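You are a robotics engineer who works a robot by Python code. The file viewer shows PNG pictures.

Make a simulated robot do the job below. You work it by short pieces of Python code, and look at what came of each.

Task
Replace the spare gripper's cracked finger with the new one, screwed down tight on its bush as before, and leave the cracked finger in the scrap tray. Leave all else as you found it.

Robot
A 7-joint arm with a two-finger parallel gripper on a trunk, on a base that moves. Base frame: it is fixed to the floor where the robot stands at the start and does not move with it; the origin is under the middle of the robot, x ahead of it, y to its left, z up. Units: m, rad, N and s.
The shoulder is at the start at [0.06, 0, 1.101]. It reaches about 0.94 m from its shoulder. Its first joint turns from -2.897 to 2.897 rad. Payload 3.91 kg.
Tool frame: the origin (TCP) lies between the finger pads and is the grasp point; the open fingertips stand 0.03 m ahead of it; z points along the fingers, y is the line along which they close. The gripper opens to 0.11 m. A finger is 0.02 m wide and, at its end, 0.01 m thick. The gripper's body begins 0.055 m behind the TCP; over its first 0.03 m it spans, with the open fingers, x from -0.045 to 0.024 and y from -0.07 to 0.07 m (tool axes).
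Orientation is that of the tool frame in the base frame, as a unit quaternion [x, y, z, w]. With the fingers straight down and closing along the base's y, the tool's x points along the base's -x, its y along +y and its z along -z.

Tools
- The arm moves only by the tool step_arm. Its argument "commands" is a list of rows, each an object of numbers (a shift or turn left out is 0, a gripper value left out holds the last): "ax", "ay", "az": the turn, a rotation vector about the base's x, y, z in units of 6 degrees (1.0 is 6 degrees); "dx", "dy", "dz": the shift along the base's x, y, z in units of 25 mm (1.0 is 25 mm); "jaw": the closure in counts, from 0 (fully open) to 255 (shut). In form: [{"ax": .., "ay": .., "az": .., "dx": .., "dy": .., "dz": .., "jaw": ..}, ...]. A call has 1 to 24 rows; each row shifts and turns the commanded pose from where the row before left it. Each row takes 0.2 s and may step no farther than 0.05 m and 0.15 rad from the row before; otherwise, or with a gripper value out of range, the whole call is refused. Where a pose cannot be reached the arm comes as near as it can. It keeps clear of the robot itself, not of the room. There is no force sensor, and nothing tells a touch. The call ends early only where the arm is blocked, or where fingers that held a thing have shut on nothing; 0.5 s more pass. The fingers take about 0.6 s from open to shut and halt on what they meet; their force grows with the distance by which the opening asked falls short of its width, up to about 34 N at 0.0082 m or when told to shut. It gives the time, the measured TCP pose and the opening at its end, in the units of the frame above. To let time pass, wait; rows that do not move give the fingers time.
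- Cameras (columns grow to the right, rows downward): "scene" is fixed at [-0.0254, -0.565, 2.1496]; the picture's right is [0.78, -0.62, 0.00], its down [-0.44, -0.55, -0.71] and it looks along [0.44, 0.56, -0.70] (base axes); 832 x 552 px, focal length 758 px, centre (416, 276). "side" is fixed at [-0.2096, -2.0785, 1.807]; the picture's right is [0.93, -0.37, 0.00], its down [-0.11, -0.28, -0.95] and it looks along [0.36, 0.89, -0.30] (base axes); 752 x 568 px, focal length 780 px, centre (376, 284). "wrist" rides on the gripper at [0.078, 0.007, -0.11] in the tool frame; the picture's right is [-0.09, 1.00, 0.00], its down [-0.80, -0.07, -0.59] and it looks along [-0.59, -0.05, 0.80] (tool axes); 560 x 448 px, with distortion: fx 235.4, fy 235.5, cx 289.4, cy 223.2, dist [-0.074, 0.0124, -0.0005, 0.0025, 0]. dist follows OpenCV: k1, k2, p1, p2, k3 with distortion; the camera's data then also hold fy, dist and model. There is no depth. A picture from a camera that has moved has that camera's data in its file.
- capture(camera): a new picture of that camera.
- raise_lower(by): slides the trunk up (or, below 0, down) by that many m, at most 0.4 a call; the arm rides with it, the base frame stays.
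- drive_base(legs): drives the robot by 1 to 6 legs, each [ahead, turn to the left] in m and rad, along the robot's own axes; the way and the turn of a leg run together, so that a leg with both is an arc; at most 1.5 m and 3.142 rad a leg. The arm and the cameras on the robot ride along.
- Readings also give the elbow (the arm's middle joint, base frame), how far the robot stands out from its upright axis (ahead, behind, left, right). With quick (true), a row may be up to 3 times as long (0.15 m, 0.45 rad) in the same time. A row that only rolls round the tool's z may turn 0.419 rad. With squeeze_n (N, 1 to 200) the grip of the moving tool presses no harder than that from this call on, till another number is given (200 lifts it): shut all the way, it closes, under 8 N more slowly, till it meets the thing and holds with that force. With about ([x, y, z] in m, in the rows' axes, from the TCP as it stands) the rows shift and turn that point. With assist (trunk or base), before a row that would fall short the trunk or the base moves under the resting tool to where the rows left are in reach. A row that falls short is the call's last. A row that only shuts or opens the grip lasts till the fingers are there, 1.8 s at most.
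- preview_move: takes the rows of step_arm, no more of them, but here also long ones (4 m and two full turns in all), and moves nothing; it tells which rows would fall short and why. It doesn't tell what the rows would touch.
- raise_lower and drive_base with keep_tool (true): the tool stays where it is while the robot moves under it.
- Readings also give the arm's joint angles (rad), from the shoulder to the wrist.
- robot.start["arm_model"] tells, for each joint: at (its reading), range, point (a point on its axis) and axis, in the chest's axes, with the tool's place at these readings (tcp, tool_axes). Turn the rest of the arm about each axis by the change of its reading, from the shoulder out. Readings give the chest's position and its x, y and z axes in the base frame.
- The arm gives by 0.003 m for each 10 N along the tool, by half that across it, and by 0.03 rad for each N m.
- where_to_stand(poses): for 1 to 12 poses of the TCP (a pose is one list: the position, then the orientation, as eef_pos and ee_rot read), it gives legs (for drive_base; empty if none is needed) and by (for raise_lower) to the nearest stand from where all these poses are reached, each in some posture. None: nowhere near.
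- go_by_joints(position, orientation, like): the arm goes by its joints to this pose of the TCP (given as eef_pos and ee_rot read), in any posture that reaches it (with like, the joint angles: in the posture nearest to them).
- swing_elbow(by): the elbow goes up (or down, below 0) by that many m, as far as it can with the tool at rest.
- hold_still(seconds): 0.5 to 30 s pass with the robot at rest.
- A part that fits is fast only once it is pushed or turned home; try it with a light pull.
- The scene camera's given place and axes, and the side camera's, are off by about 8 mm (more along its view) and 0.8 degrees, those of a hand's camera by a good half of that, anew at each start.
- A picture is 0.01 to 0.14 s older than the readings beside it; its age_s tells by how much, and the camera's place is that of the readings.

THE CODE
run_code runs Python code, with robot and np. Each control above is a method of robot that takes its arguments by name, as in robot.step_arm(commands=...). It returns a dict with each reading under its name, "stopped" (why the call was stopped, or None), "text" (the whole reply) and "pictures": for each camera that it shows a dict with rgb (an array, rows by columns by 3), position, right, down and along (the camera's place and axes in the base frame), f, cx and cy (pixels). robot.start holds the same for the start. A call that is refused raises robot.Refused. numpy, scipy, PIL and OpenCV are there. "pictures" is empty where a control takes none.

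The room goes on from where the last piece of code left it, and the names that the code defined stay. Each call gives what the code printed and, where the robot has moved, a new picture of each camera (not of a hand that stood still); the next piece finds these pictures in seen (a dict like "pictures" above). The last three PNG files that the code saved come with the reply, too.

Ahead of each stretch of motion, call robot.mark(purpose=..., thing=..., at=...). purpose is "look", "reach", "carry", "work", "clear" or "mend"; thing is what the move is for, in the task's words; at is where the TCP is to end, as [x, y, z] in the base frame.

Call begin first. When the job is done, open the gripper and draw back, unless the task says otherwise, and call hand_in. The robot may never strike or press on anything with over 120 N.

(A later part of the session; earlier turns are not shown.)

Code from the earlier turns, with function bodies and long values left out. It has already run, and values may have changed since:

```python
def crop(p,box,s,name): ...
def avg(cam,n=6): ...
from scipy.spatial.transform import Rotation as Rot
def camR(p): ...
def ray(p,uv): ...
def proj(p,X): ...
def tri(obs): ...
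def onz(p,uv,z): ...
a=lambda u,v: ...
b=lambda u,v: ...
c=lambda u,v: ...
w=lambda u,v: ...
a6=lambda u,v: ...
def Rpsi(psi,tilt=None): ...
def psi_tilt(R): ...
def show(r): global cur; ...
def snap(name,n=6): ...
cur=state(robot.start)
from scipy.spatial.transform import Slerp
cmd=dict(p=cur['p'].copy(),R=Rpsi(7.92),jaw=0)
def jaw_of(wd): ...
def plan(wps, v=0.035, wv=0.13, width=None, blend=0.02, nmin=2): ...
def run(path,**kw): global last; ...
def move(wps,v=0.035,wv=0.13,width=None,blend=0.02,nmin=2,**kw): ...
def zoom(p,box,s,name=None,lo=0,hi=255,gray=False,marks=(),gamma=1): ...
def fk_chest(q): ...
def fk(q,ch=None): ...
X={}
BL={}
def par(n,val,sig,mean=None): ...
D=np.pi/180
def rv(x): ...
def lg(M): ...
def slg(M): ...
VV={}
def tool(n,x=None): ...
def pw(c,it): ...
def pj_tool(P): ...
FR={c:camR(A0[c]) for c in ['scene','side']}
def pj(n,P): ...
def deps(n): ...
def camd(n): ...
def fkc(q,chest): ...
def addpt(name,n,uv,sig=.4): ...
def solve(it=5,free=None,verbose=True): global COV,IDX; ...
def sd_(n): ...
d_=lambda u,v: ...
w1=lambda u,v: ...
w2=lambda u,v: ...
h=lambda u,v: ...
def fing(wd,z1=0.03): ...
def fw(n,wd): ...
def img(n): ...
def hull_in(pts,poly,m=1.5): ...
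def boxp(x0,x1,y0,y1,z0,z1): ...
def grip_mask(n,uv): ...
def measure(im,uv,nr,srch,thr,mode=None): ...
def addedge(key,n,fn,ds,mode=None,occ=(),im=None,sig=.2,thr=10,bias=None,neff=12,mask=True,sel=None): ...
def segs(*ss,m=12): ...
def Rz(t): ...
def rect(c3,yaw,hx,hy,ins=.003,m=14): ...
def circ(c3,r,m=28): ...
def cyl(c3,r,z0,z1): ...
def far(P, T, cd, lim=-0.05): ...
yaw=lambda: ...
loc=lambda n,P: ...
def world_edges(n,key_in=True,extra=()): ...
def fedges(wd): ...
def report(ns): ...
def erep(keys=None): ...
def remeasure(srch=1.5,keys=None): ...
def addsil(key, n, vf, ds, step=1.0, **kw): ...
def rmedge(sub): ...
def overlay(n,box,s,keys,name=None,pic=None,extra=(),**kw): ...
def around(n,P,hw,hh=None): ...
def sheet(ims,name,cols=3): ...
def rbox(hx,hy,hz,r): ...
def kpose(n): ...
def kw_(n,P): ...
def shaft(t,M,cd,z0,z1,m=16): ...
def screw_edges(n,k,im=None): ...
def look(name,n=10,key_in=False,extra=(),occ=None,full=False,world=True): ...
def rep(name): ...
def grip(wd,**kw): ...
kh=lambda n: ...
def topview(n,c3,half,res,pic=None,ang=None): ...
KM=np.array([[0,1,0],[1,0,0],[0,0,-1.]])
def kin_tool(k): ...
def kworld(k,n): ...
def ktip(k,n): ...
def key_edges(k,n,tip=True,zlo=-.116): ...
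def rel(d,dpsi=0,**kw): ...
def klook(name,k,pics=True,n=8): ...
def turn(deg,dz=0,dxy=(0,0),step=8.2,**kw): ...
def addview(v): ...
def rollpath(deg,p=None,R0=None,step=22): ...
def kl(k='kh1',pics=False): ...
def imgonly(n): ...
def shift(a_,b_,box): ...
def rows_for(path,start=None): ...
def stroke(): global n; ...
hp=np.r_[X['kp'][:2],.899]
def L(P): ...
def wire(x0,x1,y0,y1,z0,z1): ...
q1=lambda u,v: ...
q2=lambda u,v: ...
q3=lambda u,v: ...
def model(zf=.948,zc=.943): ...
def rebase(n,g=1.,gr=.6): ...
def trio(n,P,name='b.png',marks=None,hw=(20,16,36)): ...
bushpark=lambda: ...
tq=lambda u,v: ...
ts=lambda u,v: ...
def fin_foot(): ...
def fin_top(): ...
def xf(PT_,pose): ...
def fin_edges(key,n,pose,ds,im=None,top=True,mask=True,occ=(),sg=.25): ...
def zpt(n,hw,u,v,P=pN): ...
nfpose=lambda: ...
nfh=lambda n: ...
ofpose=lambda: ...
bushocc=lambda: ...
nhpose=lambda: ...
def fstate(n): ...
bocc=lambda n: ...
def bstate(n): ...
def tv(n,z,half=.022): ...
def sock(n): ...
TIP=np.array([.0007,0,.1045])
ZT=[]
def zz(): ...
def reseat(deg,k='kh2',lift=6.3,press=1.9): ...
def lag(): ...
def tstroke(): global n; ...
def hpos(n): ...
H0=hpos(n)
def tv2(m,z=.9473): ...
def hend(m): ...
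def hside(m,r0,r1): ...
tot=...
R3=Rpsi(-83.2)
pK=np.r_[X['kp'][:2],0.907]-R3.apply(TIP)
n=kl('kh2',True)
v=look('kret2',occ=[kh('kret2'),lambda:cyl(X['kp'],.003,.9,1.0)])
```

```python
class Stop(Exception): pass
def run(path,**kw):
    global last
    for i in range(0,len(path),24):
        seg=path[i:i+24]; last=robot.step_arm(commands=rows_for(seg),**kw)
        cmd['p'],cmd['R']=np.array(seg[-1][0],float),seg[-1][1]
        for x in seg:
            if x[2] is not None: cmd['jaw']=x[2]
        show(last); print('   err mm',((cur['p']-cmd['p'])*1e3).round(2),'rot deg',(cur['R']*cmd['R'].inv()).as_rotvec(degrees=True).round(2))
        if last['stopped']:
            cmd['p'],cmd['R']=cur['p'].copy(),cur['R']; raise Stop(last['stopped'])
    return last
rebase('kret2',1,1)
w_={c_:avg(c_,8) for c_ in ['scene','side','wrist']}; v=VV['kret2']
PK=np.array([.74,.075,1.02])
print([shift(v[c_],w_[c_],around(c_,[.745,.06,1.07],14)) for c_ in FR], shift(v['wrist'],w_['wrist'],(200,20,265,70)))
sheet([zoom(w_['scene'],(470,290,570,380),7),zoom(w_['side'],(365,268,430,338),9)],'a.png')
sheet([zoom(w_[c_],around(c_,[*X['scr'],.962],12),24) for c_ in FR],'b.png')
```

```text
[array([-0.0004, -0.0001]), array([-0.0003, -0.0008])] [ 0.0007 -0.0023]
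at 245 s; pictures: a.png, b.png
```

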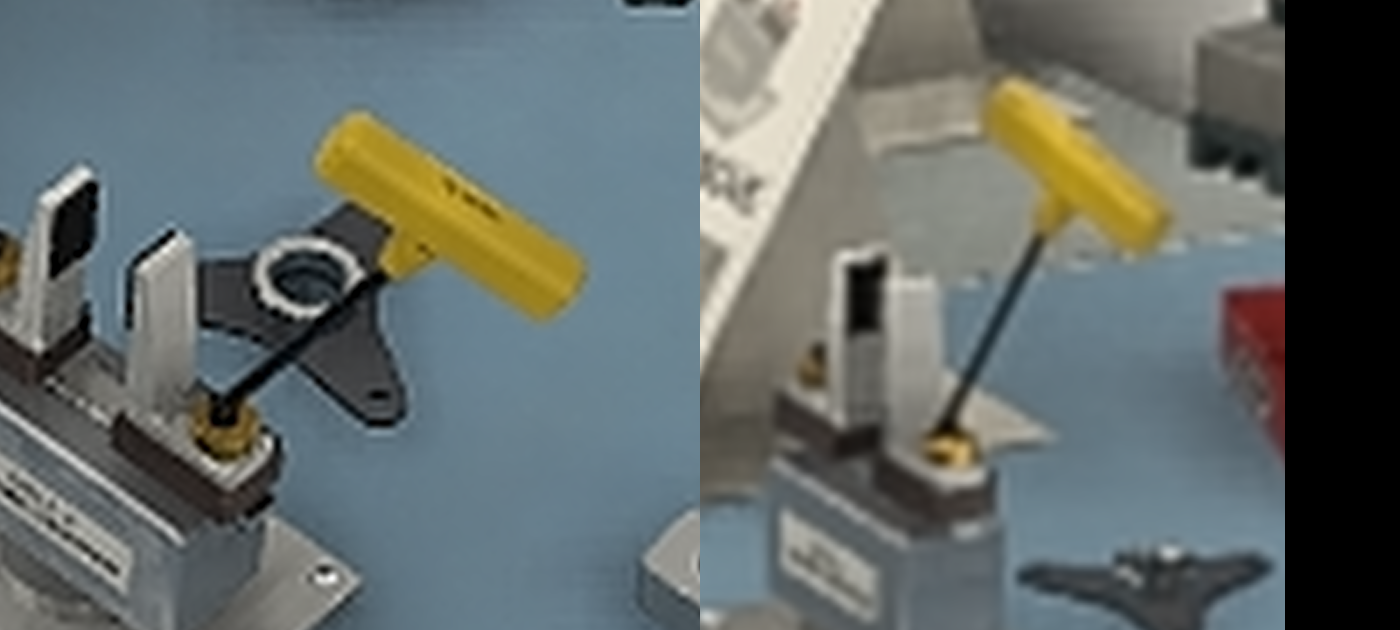

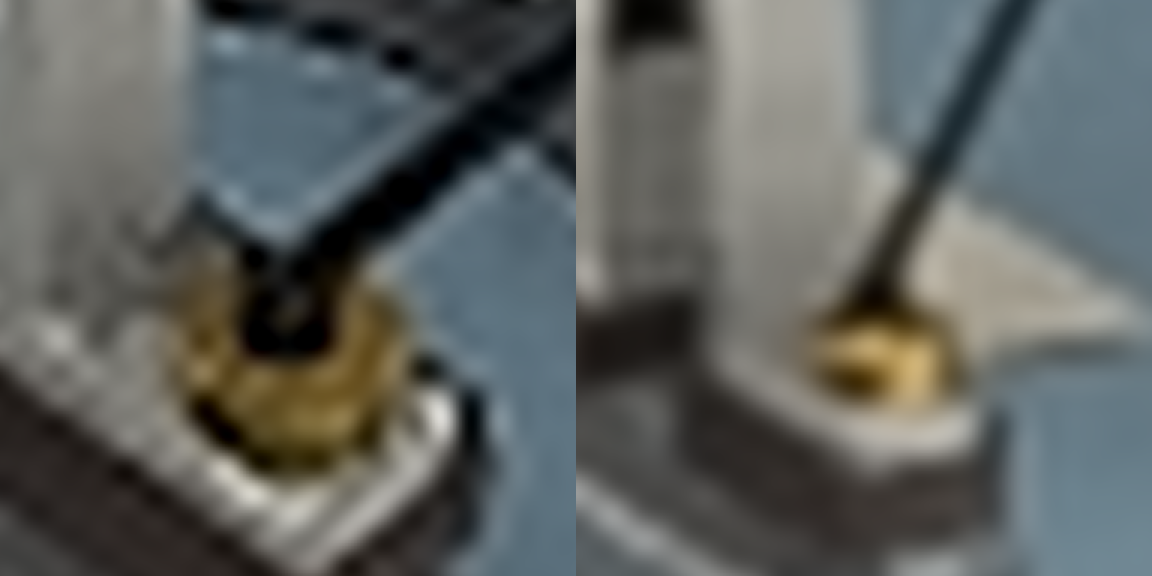

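```python
s1=lambda u,v:(470+u/7,290+v/7); s2=lambda u,v:(365+(u-700)/9,268+v/9)
T3=lambda a_,b_:tri([(camd('scene'),s1(*a_)),(camd('side'),s2(*b_))])
e1=T3((340,140),(1000,95)); e2=T3((565,292),(1155,230)); nk=T3((390,265),(1042,230)); print(e1,e2,nk)
cK=(e1[0]+e2[0])/2; zK=cK-np.r_[X['scr'],.9585]; print(np.linalg.norm(zK)); zK/=np.linalg.norm(zK); yK=e1[0]-e2[0]; yK-=zK*(yK@zK); yK/=np.linalg.norm(yK); MK0=np.c_[np.cross(yK,zK),yK,zK]
par('kc',[*cK,0,0,0],[.02]*3+[.3]*3); kcp=lambda:(X['kc'][:3],rv(X['kc'][3:])@MK0); kcw=lambda P:np.atleast_2d(P)@kcp()[1].T+kcp()[0]
for m in ['scene','side','kret2']:
    b_='w' if m in VV else m; im=w_['wrist' if m in VV else m]['f32']
    addsil('kCh',m,lambda:kcw(rbox(*X['ksh'][:4])),['kc','ksh'],mode=[-1,-.4,1],occ=[] if m in VV else [lambda:kcw(cyl([0,0],.007,-.03,-.008))],bias='by'+b_,sig=.3 if m in FR else .6,neff=25,im=im,mask=False)
    if m in FR: addedge('kCs',m,lambda m=m:shaft(*kcp(),camd(m),-.037,-.108,24),['kc','ksh'],mode=[1,1,1],bias='bs'+b_,sig=.25,im=im,thr=22)
BL['kctip']=(lambda:(kcw([0,0,-.120])[0]-np.r_[X['scr'],.9605])/np.array([.001,.001,.002]),['kc'],0)
remeasure(3,['kCh@s','kCs']); solve(3,['kc'])
for s_ in(8,3,1.5,1.2): remeasure(s_,['kCh@k']); remeasure(min(s_,1.5),['kCh@s','kCs']); solve(2,['kc'])
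report(['kc']); erep(['kC']); print(kcp()[1],'tip',kcw([0,0,-.122]),'tilt',np.degrees(np.arccos(kcp()[1][2,2])))
sheet([overlay('scene',(480,295,570,365),6,['kC'],pic=w_['scene']),overlay('side',(375,270,430,325),8,['kC'],pic=w_['side']),overlay('kret2',(170,0,290,90),4,['kC'])],'a.png')
Rg=Rot.from_matrix(kcp()[1]@KM.T); print(psi_tilt(Rg), Rg.as_matrix())
sheet([zoom(VV[m]['wrist'],(250,130,330,270),5) for m in ['k67','k69','k70','k71']],'b.png',4)
```

```text
(array([0.7318, 0.0837, 1.0881]), [array([ 0.2, -0.1]), array([-0.1,  0.1])]) (array([0.7661, 0.0265, 1.0517]), [array([ 0.1, -0.1]), array([-0.1,  0. ])]) (array([0.7424, 0.0692, 1.0417]), [array([ 0.1, -0. ]), array([-0.,  0.])])
0.12551786467884157
cost 32.9 N 77
cost 32.3 N 80
cost 31.8 N 80
cost 31.8 N 80
cost 28.6 N 80
kc [ 749.62   56.76 1067.52    3.04   10.5     7.88] [0.15 0.24 0.19 4.07 4.93 5.74]
{'kCh@kret2': (3, -0.17, 0.14), 'kCh@scene': (90, 0.07, 0.14), 'kCs@scene': (48, 0.09, 0.42), 'kCh@side': (48, 0.06, 0.32), 'kCs@side': (48, -0.09, 0.05)}
[[ 0.8612 -0.4569  0.2229]
 [ 0.508   0.7568 -0.4113]
 [ 0.0192  0.4674  0.8839]] tip [[0.7224 0.1069 0.9597]] tilt 27.889658045810148
(np.float64(-58.88168968289103), array([-12.7693,  23.5638])) [[-0.4569  0.8612 -0.2229]
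 [ 0.7568  0.508   0.4113]
 [ 0.4674  0.0192 -0.8839]]
at 245 s; pictures: a.png, b.png
```

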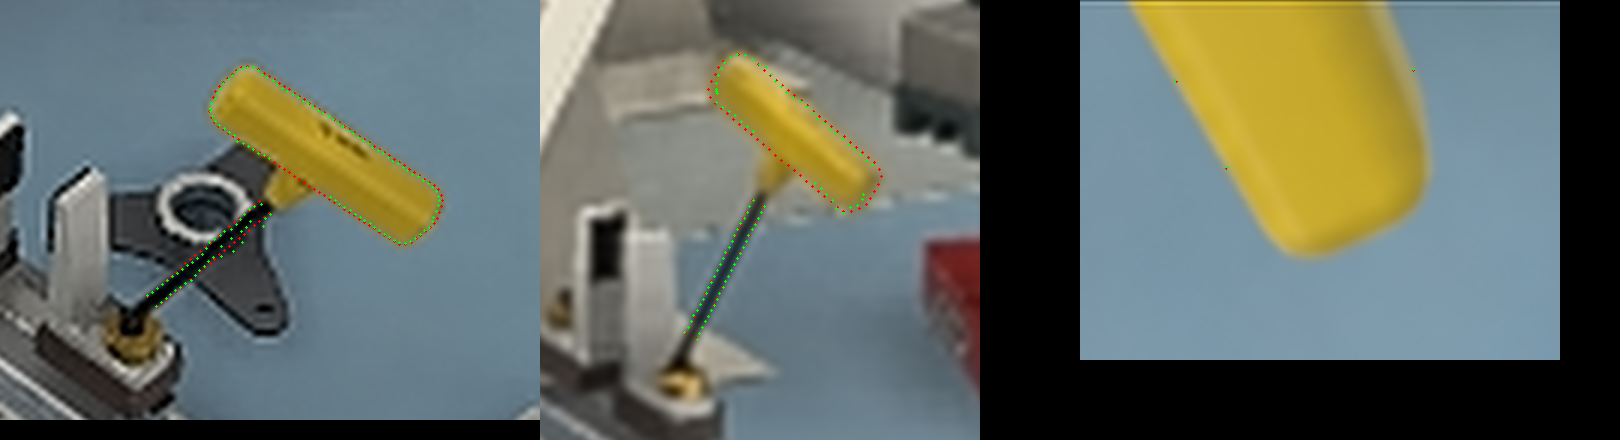

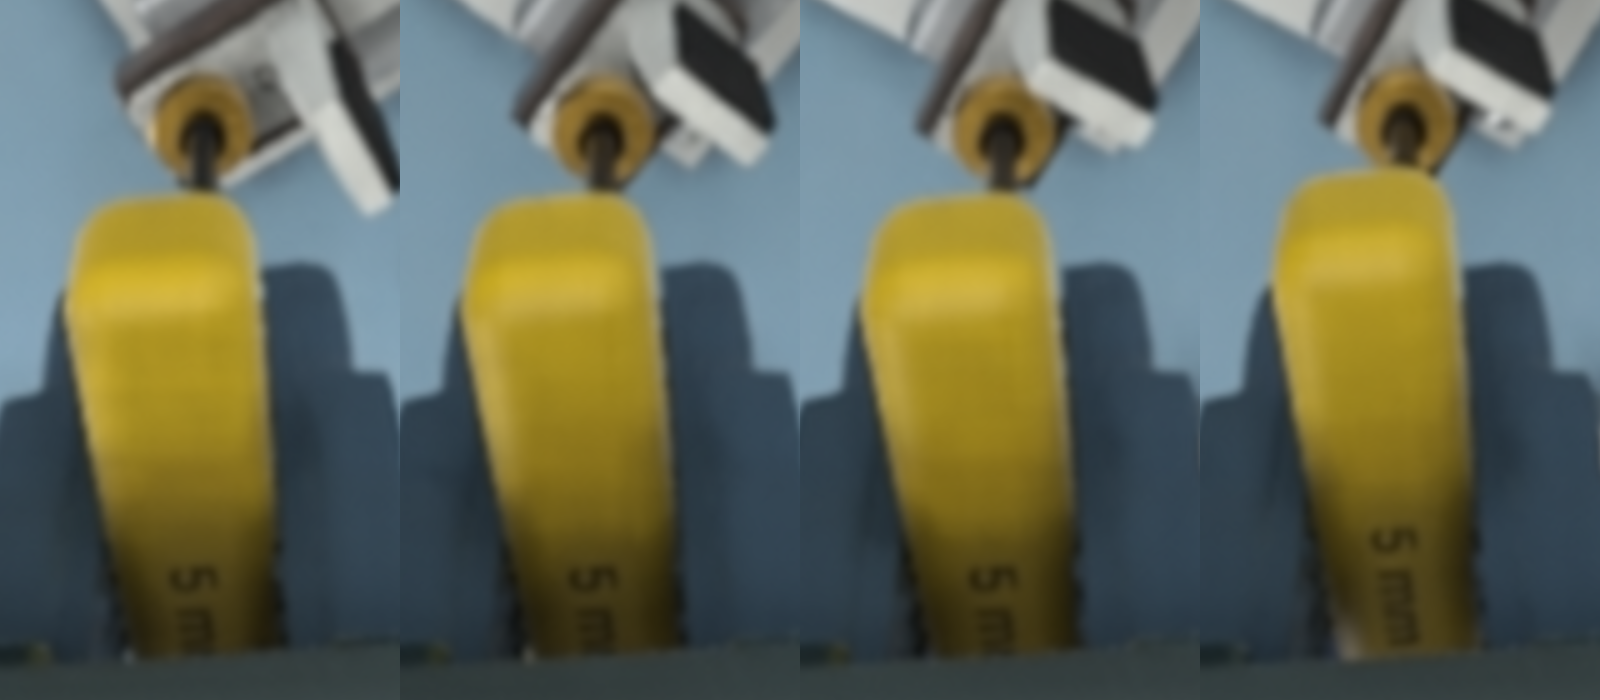

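```python
zg=Rg.apply([0,0,1]); pGk=kcp()[0]+.016*zg
pth=plan([([.797,-.035,1.095],Slerp([0,1],Rot.concatenate([cmd['R'],Rg]))(.55)),(pGk-.068*zg,Rg)],width=.045)
print(robot.preview_move(commands=rows_for(pth+[(pGk,Rg,None)]))['text'])
for p_,R_,j in pth: print(((p_+R_.apply([0,0,.03])-kcp()[0])@kcp()[1]).round(3),((p_+R_.apply([.085,0,-.10])-kcp()[0])@kcp()[1]).round(3))
robot.mark(purpose='mend',thing='hex key wedged in the screw',at=[float(x) for x in pGk])
run(pth)
v=look('m0',occ=[lambda:kcw(boxp(-.012,.012,-.045,.045,-.012,.012)),lambda:kcw(boxp(-.005,.005,-.005,.005,-.12,0))])
rmedge('kC')
def kfit(m0):
    v=VV[m0]
    for m in ['scene','side',m0]:
        b_='w' if m in VV else m; im=v['wrist' if m in VV else m]['f32']
        addsil('kCh',m,lambda:kcw(rbox(*X['ksh'][:4])),['kc','ksh'],mode=[-1,-.4,1],occ=[] if m in VV else [lambda:kcw(cyl([0,0],.007,-.03,-.008)),lambda:tool(m0)[0]+boxp(-.011,.011,-.04,.04,-.05,.031)@tool(m0)[1].T],bias='by'+b_,sig=.3,neff=25,im=im,mask=2)
        if m in FR: addedge('kCs',m,lambda m=m:shaft(*kcp(),camd(m),-.055,-.108,24),['kc','ksh'],mode=[1,1,1],bias='bs'+b_,sig=.25,im=im,thr=22)
    for s_ in(6,3,1.5,1.2): remeasure(s_,['kCh@m']); remeasure(min(s_,2),['kCh@s','kCs']); solve(2,['kc'],False)
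    report(['kc']); erep(['kC'])
kfit('m0'); t,M=tool('m0'); print('handle in tool',(kcp()[0]-t)@M, lg(M.T@kcp()[1]@KM.T)/D)
overlay('m0',around('m0',kcp()[0],80),5,['kC'],'a.png');
```

```text
every row is in reach
[-0.01  -0.123  0.017] [0.011 0.007 0.1  ]
[-0.007 -0.104  0.03 ] [0.007 0.017 0.126]
[-0.005 -0.081  0.039] [0.004 0.029 0.147]
[-0.003 -0.051  0.035] [0.002 0.05  0.152]
[-0.001 -0.017  0.026] [0.001 0.074 0.152]
[-0.    -0.     0.022] [-0.     0.085  0.152]
t 247.0 p [0.7609 0.0371 1.1132] psi -59.09 z-lean [-13.07  23.56] w 0.0452 q [-0.351  0.396 -0.819  1.847  0.604  1.457  0.487] stop None
   err mm [-0.31  1.73 -0.28] rot deg [-0.01  0.36 -0.04]
m0 true [0.7622 0.0361 1.1137] psi -59.04 lean [-13.   23.5] true-cmd [0.96 0.77 0.24] [-0.08  0.26 -0.01] true-fk [1.08 0.35 0.03] [ 0.   -0.05  0.13]
kc [ 749.39   56.53 1067.68    4.9     7.24    7.59] [0.07 0.09 0.17 2.3  3.39 2.75]
{'kCh@m0': (142, 0.0, 0.24), 'kCh@scene': (55, 0.04, 0.16), 'kCs@scene': (48, 0.08, 0.4), 'kCh@side': (37, 0.1, 0.3), 'kCs@side': (48, -0.09, 0.05)}
handle in tool [-0.0003 -0.0013  0.0519] [-0.4275 -0.071  -0.2228]
at 247 s; pictures: scene, wrist, side, a.png
```

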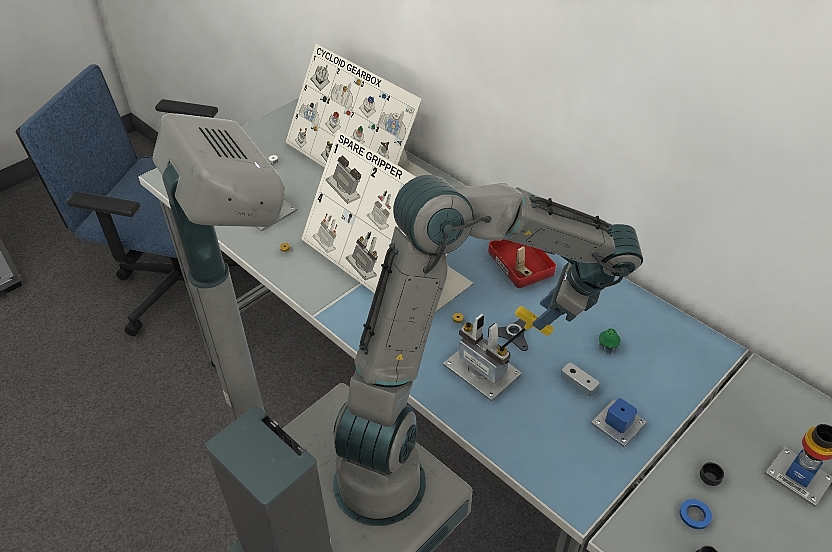

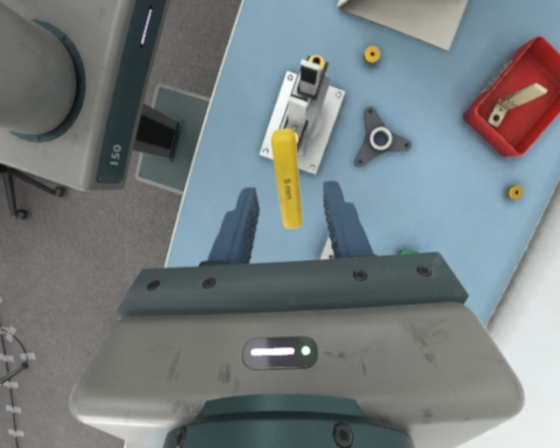

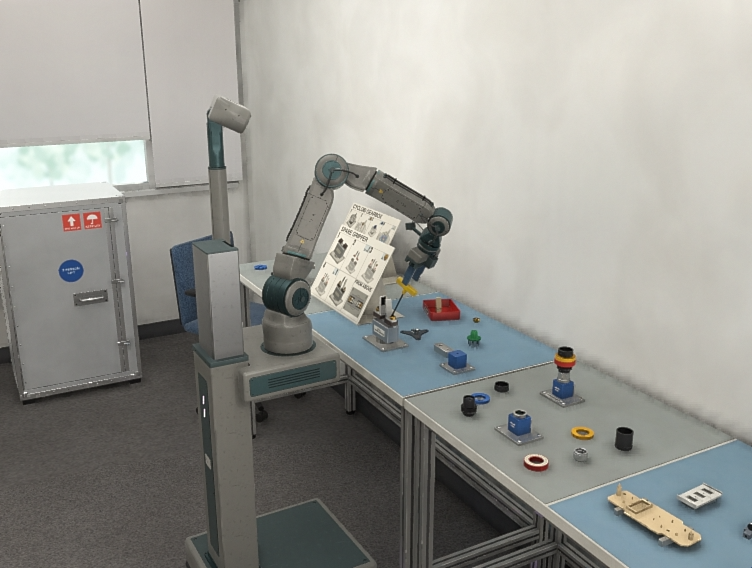

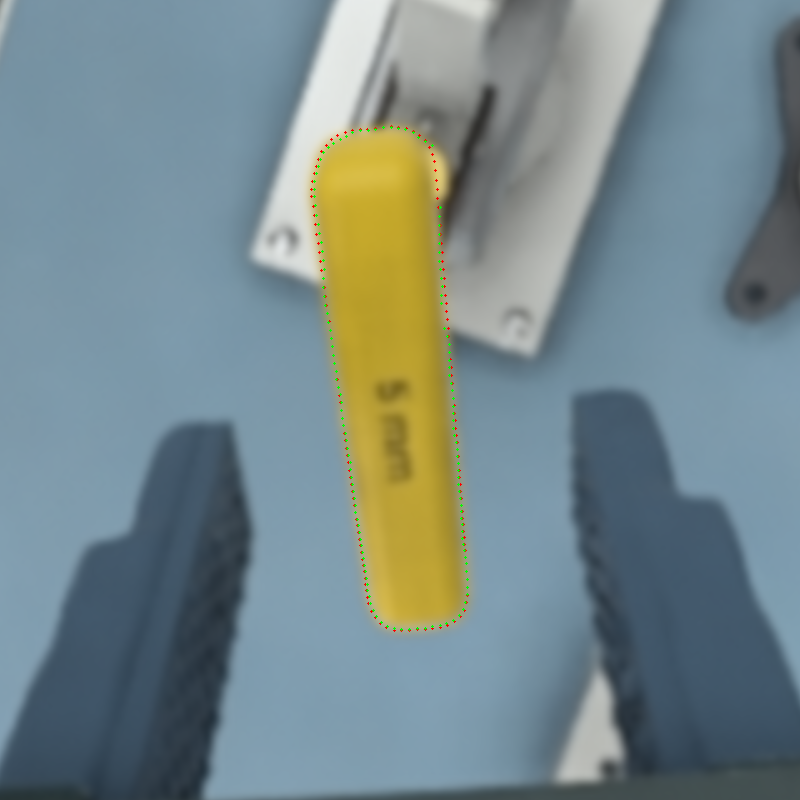

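```python
v=VV['m0']
from PIL import Image
P=np.array([0.735,0.085,1.02])
sheet([zoom(v[c_],around(c_,P,h_,h_),450/h_/1) for c_,h_ in [('scene',70),('side',55)]],'a.png')
Image.fromarray(np.clip(v['wrist']['f32'],0,255).astype(np.uint8)).resize((1120,896),Image.BICUBIC).save('c.png')
print(X['kh2'],X['kL'],X['ksh'])
```

```text
[-0.0008 -0.     -0.0176  0.0002  0.013   0.0048] [0.122] [0.0085 0.04   0.0105 0.0056 0.0025]
at 247 s; pictures: a.png, c.png
```

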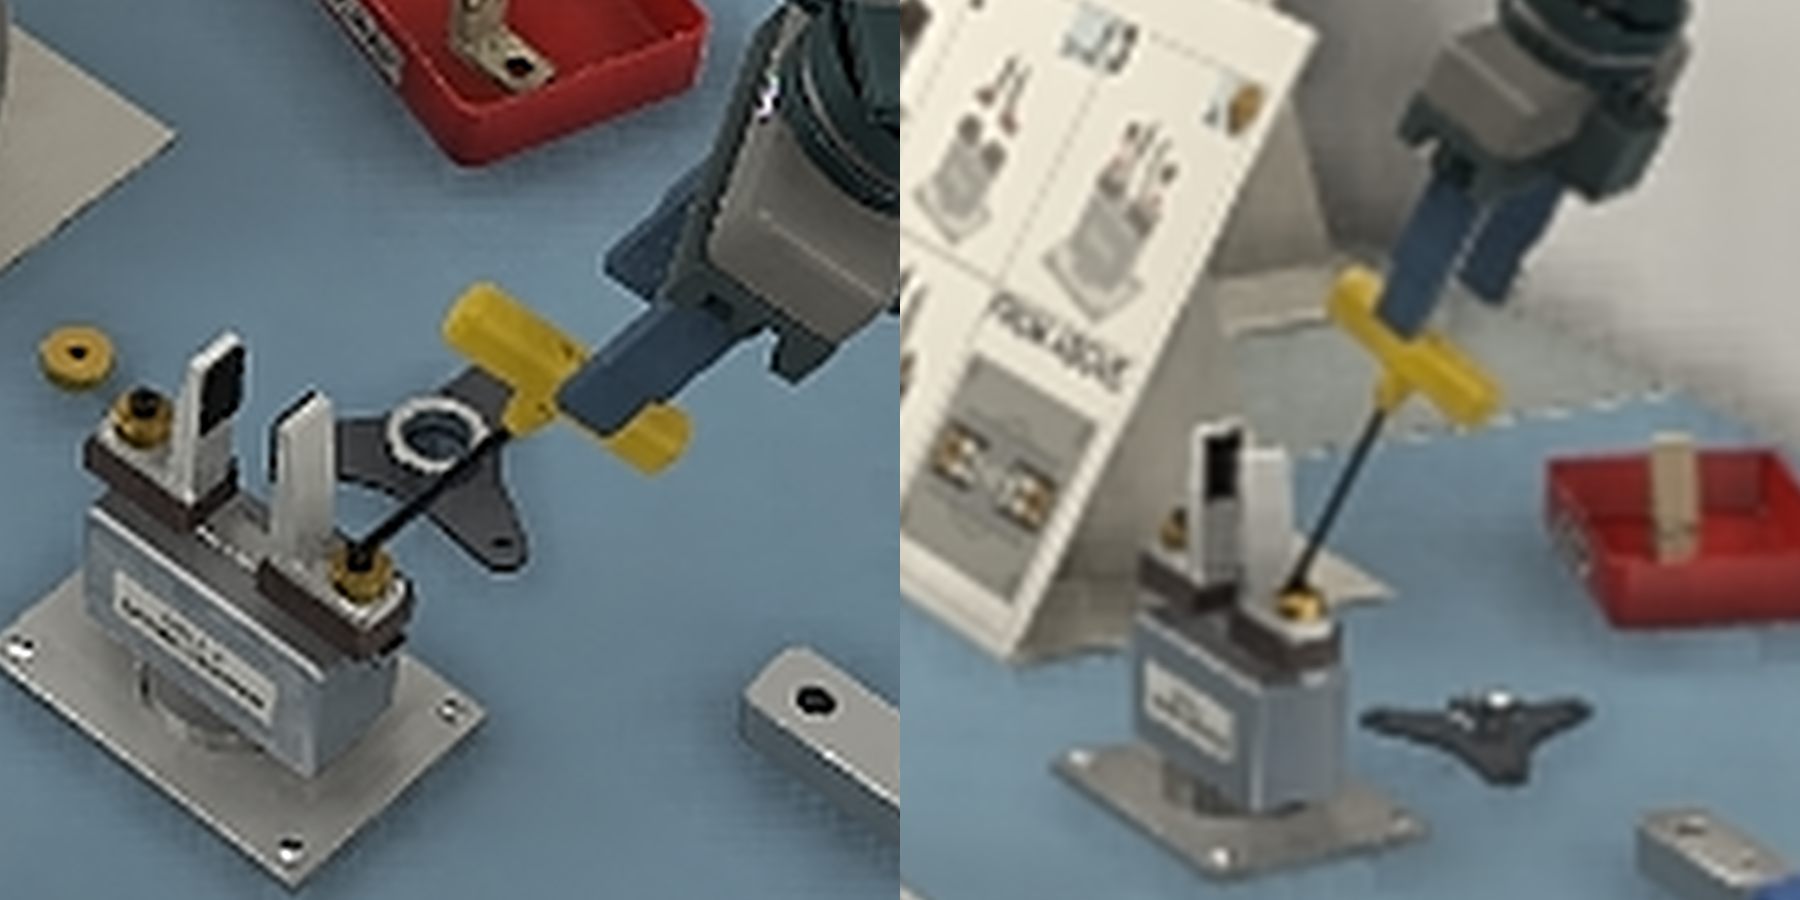

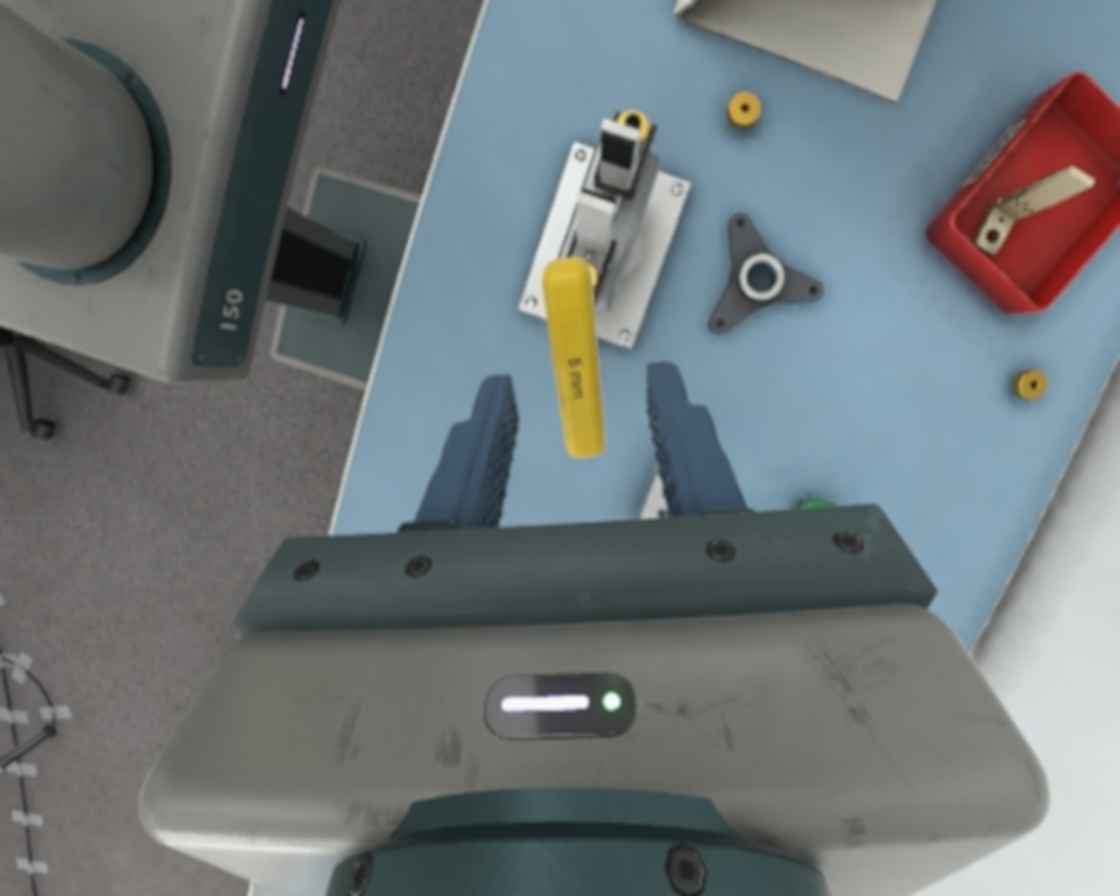

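```python
Rg=Rot.from_matrix(kcp()[1]@KM.T); pg=kcp()[0]+.016*Rg.apply([0,0,1])
robot.mark(purpose='mend',thing='hex key stuck in the screw',at=[float(x) for x in pg])
rebase('m0',.7)
pm=pg-.045*Rg.apply([0,0,1])
move([(pm,Rg),(pg,Rg)],v=.016,width=.034)
v=look('m1',occ=[lambda:kcw(rbox(*X['ksh'][:4])),lambda:kcw(cyl([0,0],.007,-.12,0))])
kfit('m1')
t,M=tool('m1'); print('handle in tool',((kcp()[0]-t)@M*1e3).round(2),(lg(M.T@kcp()[1]@KM.T)/D).round(2),'tip',kcw([0,0,-.122]).round(4))
sheet([zoom(v[c_],around(c_,P,h_,h_),450/h_/1) for c_,h_ in [('scene',70),('side',55)]],'a.png')
```

```text
t 248.7 p [0.7442 0.0631 1.0537] psi -58.91 z-lean [-12.5   23.88] w 0.0344 q [-0.394  0.438 -0.792  1.993  0.688  1.293  0.419] stop None
   err mm [-1.68 -0.03  0.16] rot deg [ 0.2  -0.02 -0.19]
m1 true [0.7451 0.0627 1.0534] psi -58.86 lean [-12.49  23.76] true-cmd [-0.81 -0.44 -0.16] [ 0.08 -0.07 -0.12] true-fk [-0.49 -0.11 -0.33] [-0.05  0.05  0.01]
kc [ 749.24   56.47 1067.96    7.77    0.28   17.49] [0.05 0.05 0.22 1.95 3.01 2.23]
{'kCh@m0': (129, 0.02, 0.32), 'kCh@m1': (59, 0.21, 0.37), 'kCh@scene': (25, -0.04, 0.48), 'kCs@scene': (37, 0.02, 0.33), 'kCh@side': (8, -0.21, 0.24), 'kCs@side': (44, -0.1, 0.07)}
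handle in tool [  0.21   0.81 -16.38] [ 0.03 -0.07 -0.77] tip [[0.7227 0.1069 0.9601]]
at 249 s; pictures: scene, wrist, side, a.png
```

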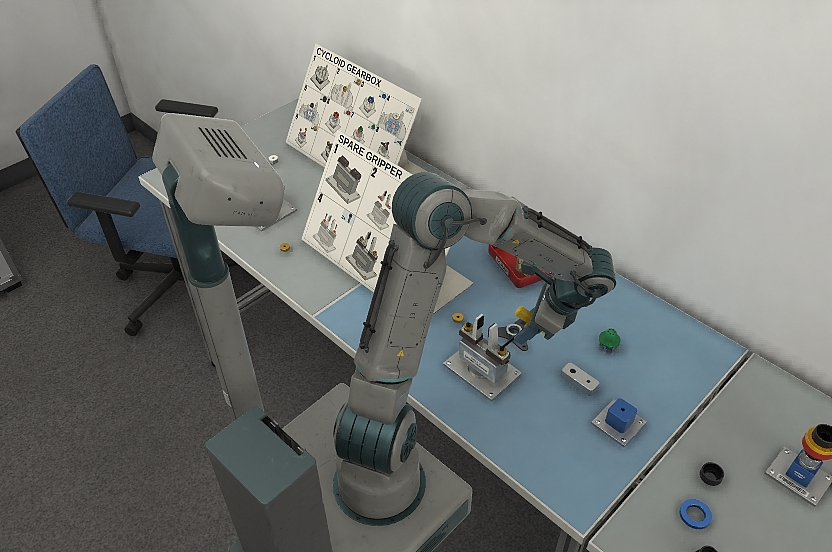

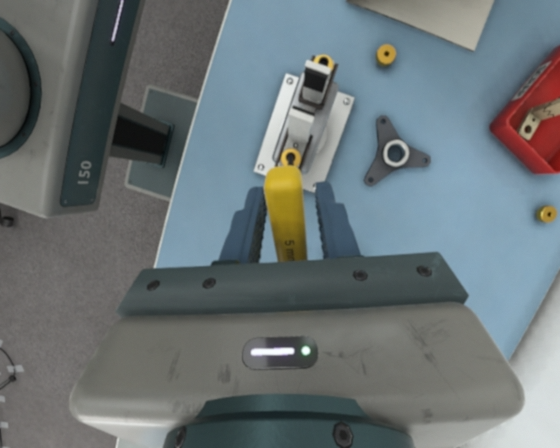

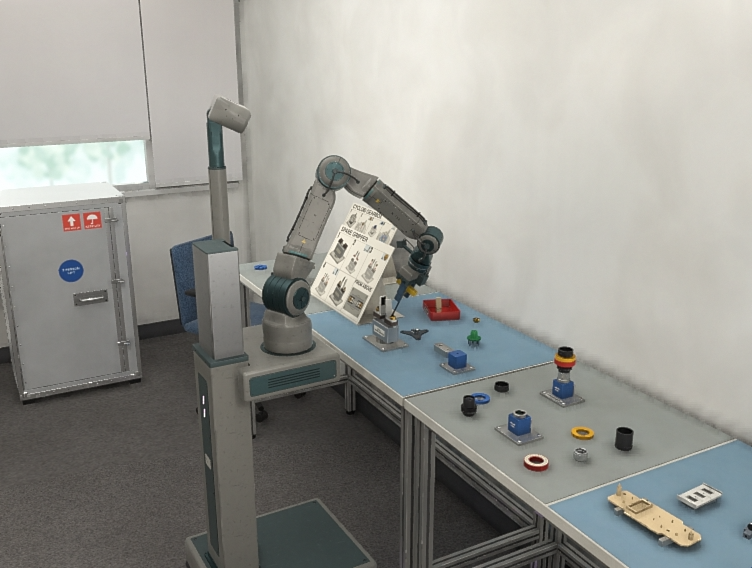

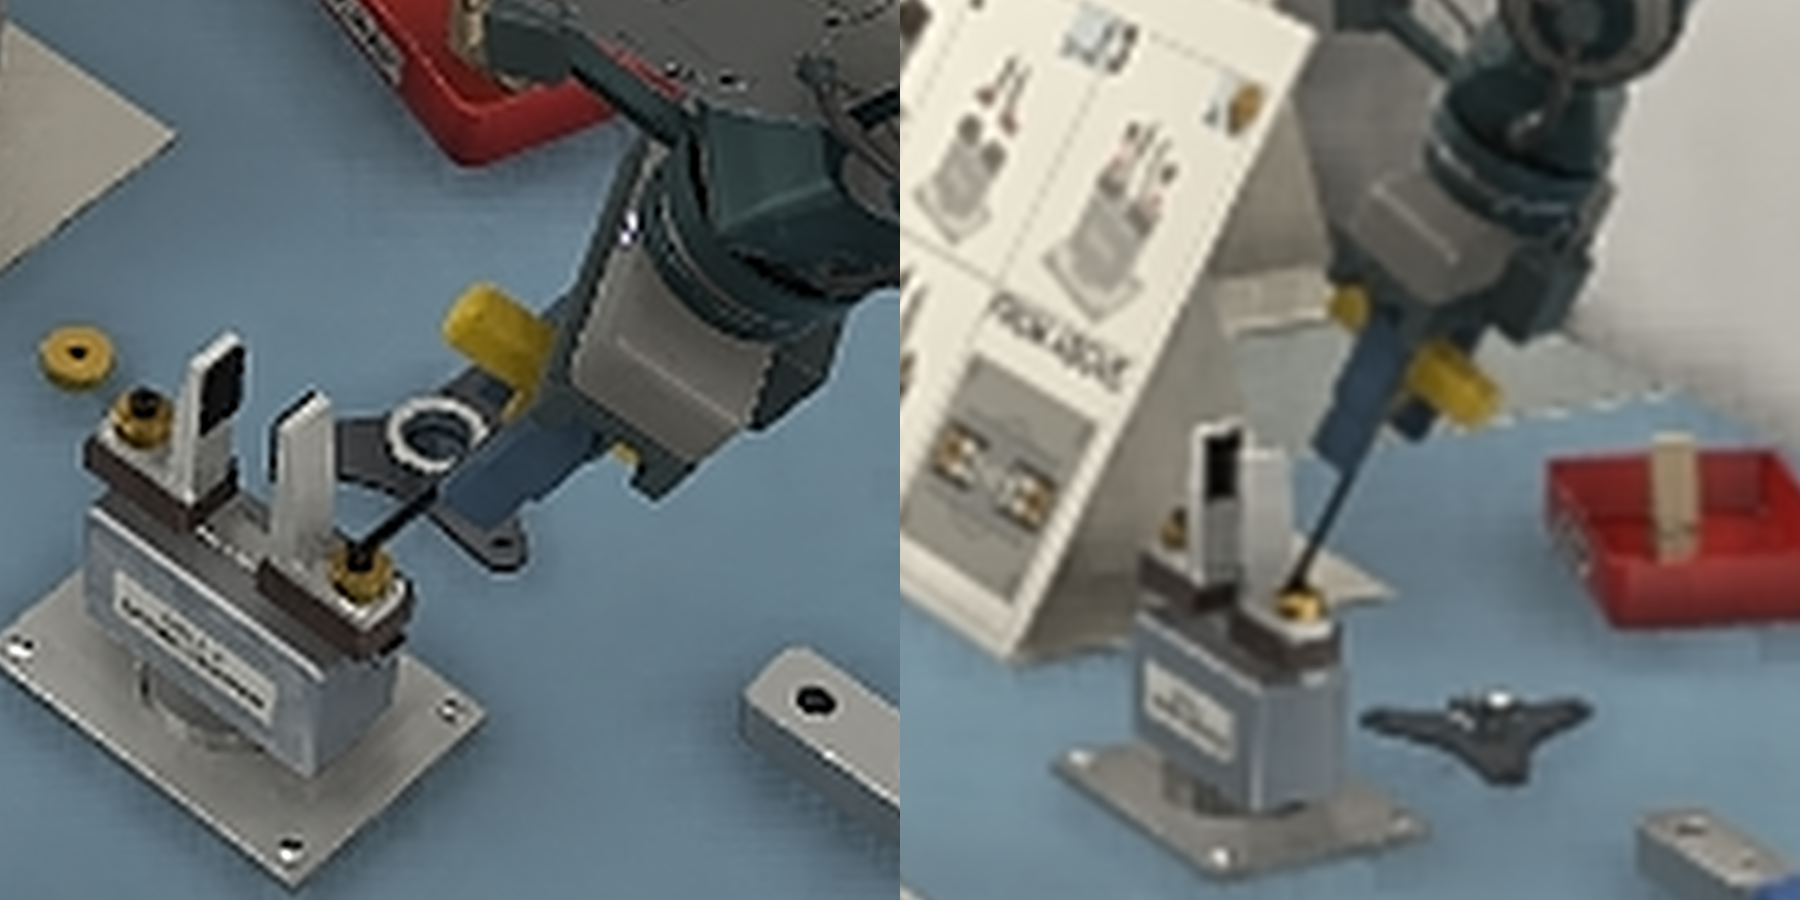

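```python
grip(0)
par('kh3',[0.0002,0,-.0164,0,0,0],[.0006,.0002,.0006,.005,.01,.005])
n=kl('kh3',True)
print('hpos',hpos(n))
key_edges('kh3',n,tip=False,zlo=-.108)
for s_ in (2,1.2): remeasure(s_,['kh3']); solve(2,['kh3','v_'+n],False)
report(['kh3']); erep(['kh3']); print(ktip('kh3',n))
```

```text
t 249.2 p [0.7457 0.0644 1.054 ] psi -58.85 z-lean [-12.38  23.67] w 0.0161 q [-0.398  0.436 -0.794  1.995  0.684  1.29   0.422] stop None
   err mm [-0.18  1.27  0.46] rot deg [-0.02 -0.18 -0.14]
k72 true [0.745  0.0638 1.0537] psi -58.83 lean [-12.42  23.54] true-cmd [-0.88  0.62  0.16] [-0.16 -0.17 -0.07] true-fk [ 0.46  0.77 -0.01] [-0.03 -0.06  0.01]
tip [0.722  0.1073 0.9603] minus screw [-0.52  0.66]
hpos -1.02
kh3 [  0.13  -0.1  -16.46  -1.3   -5.29  -3.65] [0.19 0.12 0.47 1.58 3.09 3.91]
{'kh3h_k72@tool': (50, -0.02, 0.3), 'kh3s_k72@tool': (12, -0.48, 0.2), 'kh3s_k72@scene': (42, 0.02, 0.32), 'kh3s_k72@side': (46, -0.14, 0.17)}
[0.7225 0.1067 0.96  ]
at 249 s; pictures: scene, wrist, side, b.png
```

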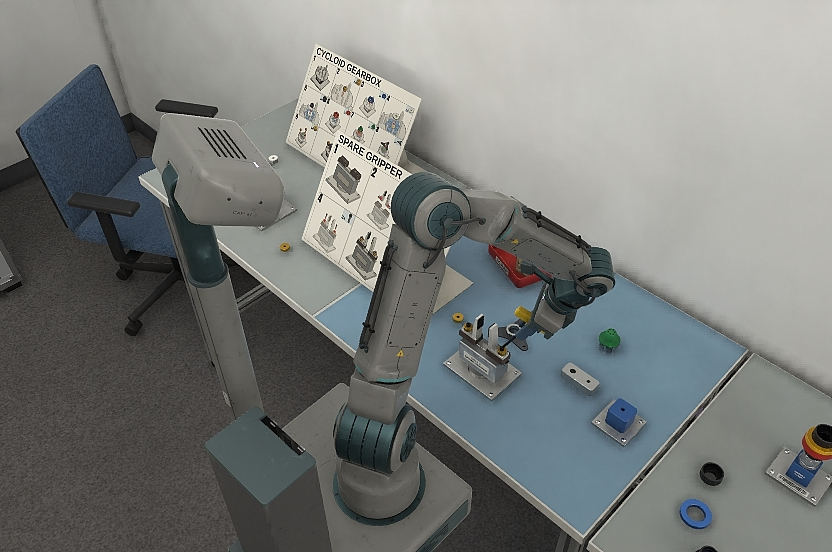

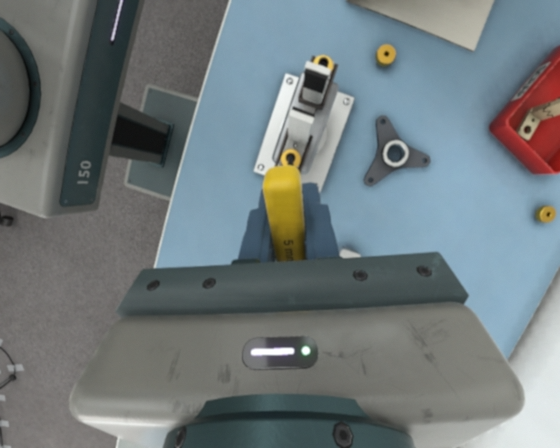

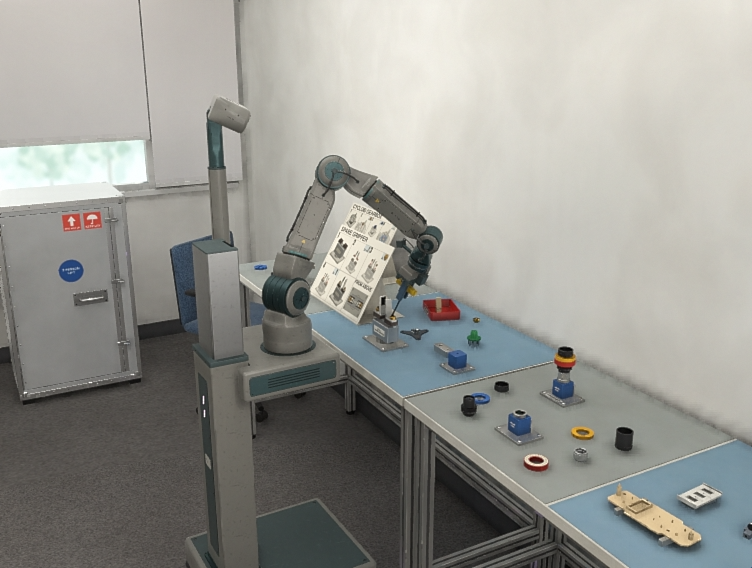

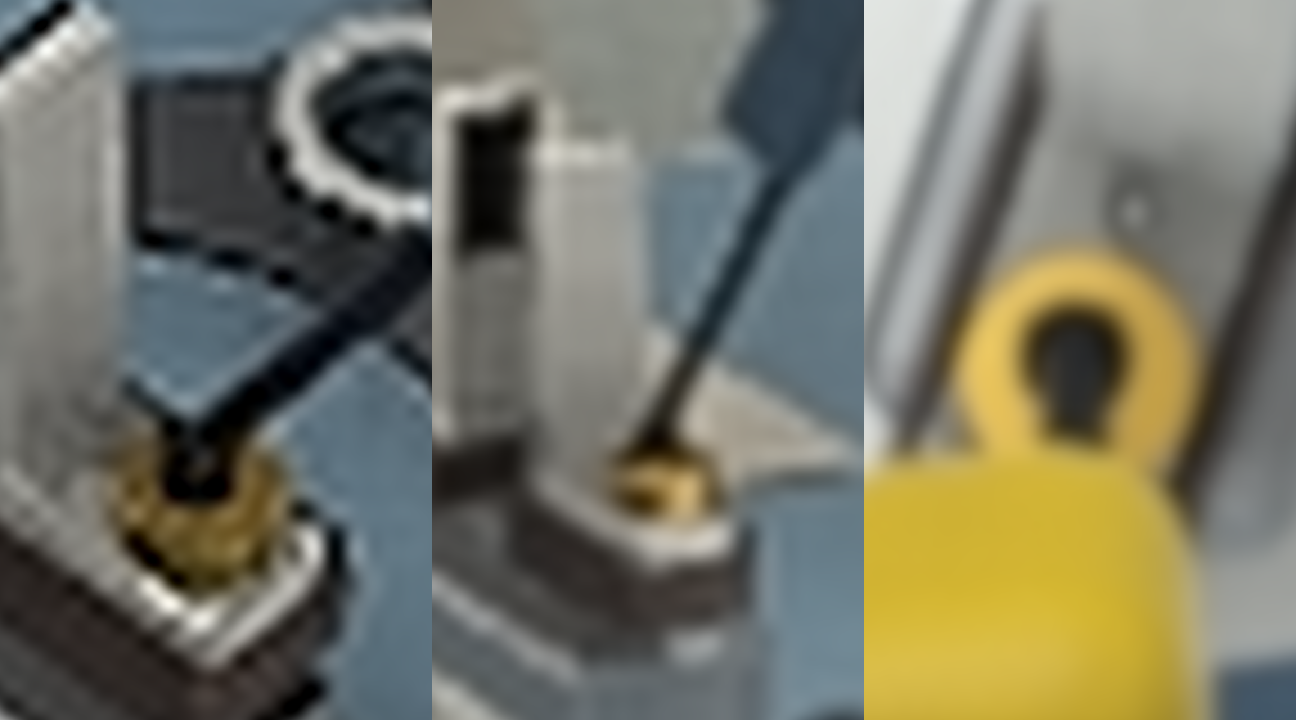

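```python
a_,B_=kin_tool('kh3'); TIP=a_-B_[:,2]*X['kL'][0]; print(TIP)
PV=TIP-np.array([0,0,.0005])
def swing(frac,c1=None,dpsi=0,step=4):
    R0=cmd['R']; c0=cmd['p']+R0.apply(PV); c1=c0 if c1 is None else np.array(c1)
    z=R0.apply(-kin_tool('kh3')[1][:,2]); ax=np.cross(z,[0,0,-1.]); ang=np.arcsin(np.linalg.norm(ax))*frac; ax/=np.linalg.norm(ax)
    N=int(np.ceil(max(abs(ang)/D,abs(dpsi))/step))+1; wt=np.ones(N); wt[0]=wt[-1]=.5; s=np.cumsum(wt)/wt.sum(); path=[]
    for x in s:
        R=Rot.from_rotvec(ax*ang*x)*R0*Rot.from_euler('z',-dpsi*x,degrees=True); path.append((c0+(c1-c0)*x-R.apply(PV),R,None))
    return path
print('cmd pivot',cmd['p']+cmd['R'].apply(PV))
pth=swing(.5,[*X['scr'],.9608]); print(pth[-1][0],psi_tilt(pth[-1][1]))
robot.mark(purpose='mend',thing='hex key stuck in the screw',at=[float(X['scr'][0]),float(X['scr'][1]),1.066])
run(pth); n=kl('kh3',True); print('hpos',hpos(n),'lag',lag())
```

```text
[-0.0005  0.0001  0.1055]
cmd pivot [0.7231 0.1061 0.9605]
[0.7343 0.0845 1.0628] (np.float64(-59.08468554162324), array([-6.5965, 12.298 ]))
t 250.6 p [0.7347 0.0836 1.0633] psi -59.06 z-lean [-6.19 12.15] w 0.0161 q [-0.639  0.3   -0.86   2.082  0.501  1.051  0.665] stop None
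   err mm [ 0.38 -0.87  0.53] rot deg [-0.16 -0.41 -0.04]
k73 true [0.7343 0.0831 1.062 ] psi -58.96 lean [-6.23 12.14] true-cmd [-0.06 -1.36 -0.74] [-0.16 -0.39  0.06] true-fk [ 0.15 -0.07  0.44] [0.01 0.02 0.13]
tip [0.7231 0.1051 0.9594] minus screw [ 0.56 -1.55]
hpos -0.51 lag 0.05746782075331184
at 251 s; pictures: scene, wrist, side, b.png
```

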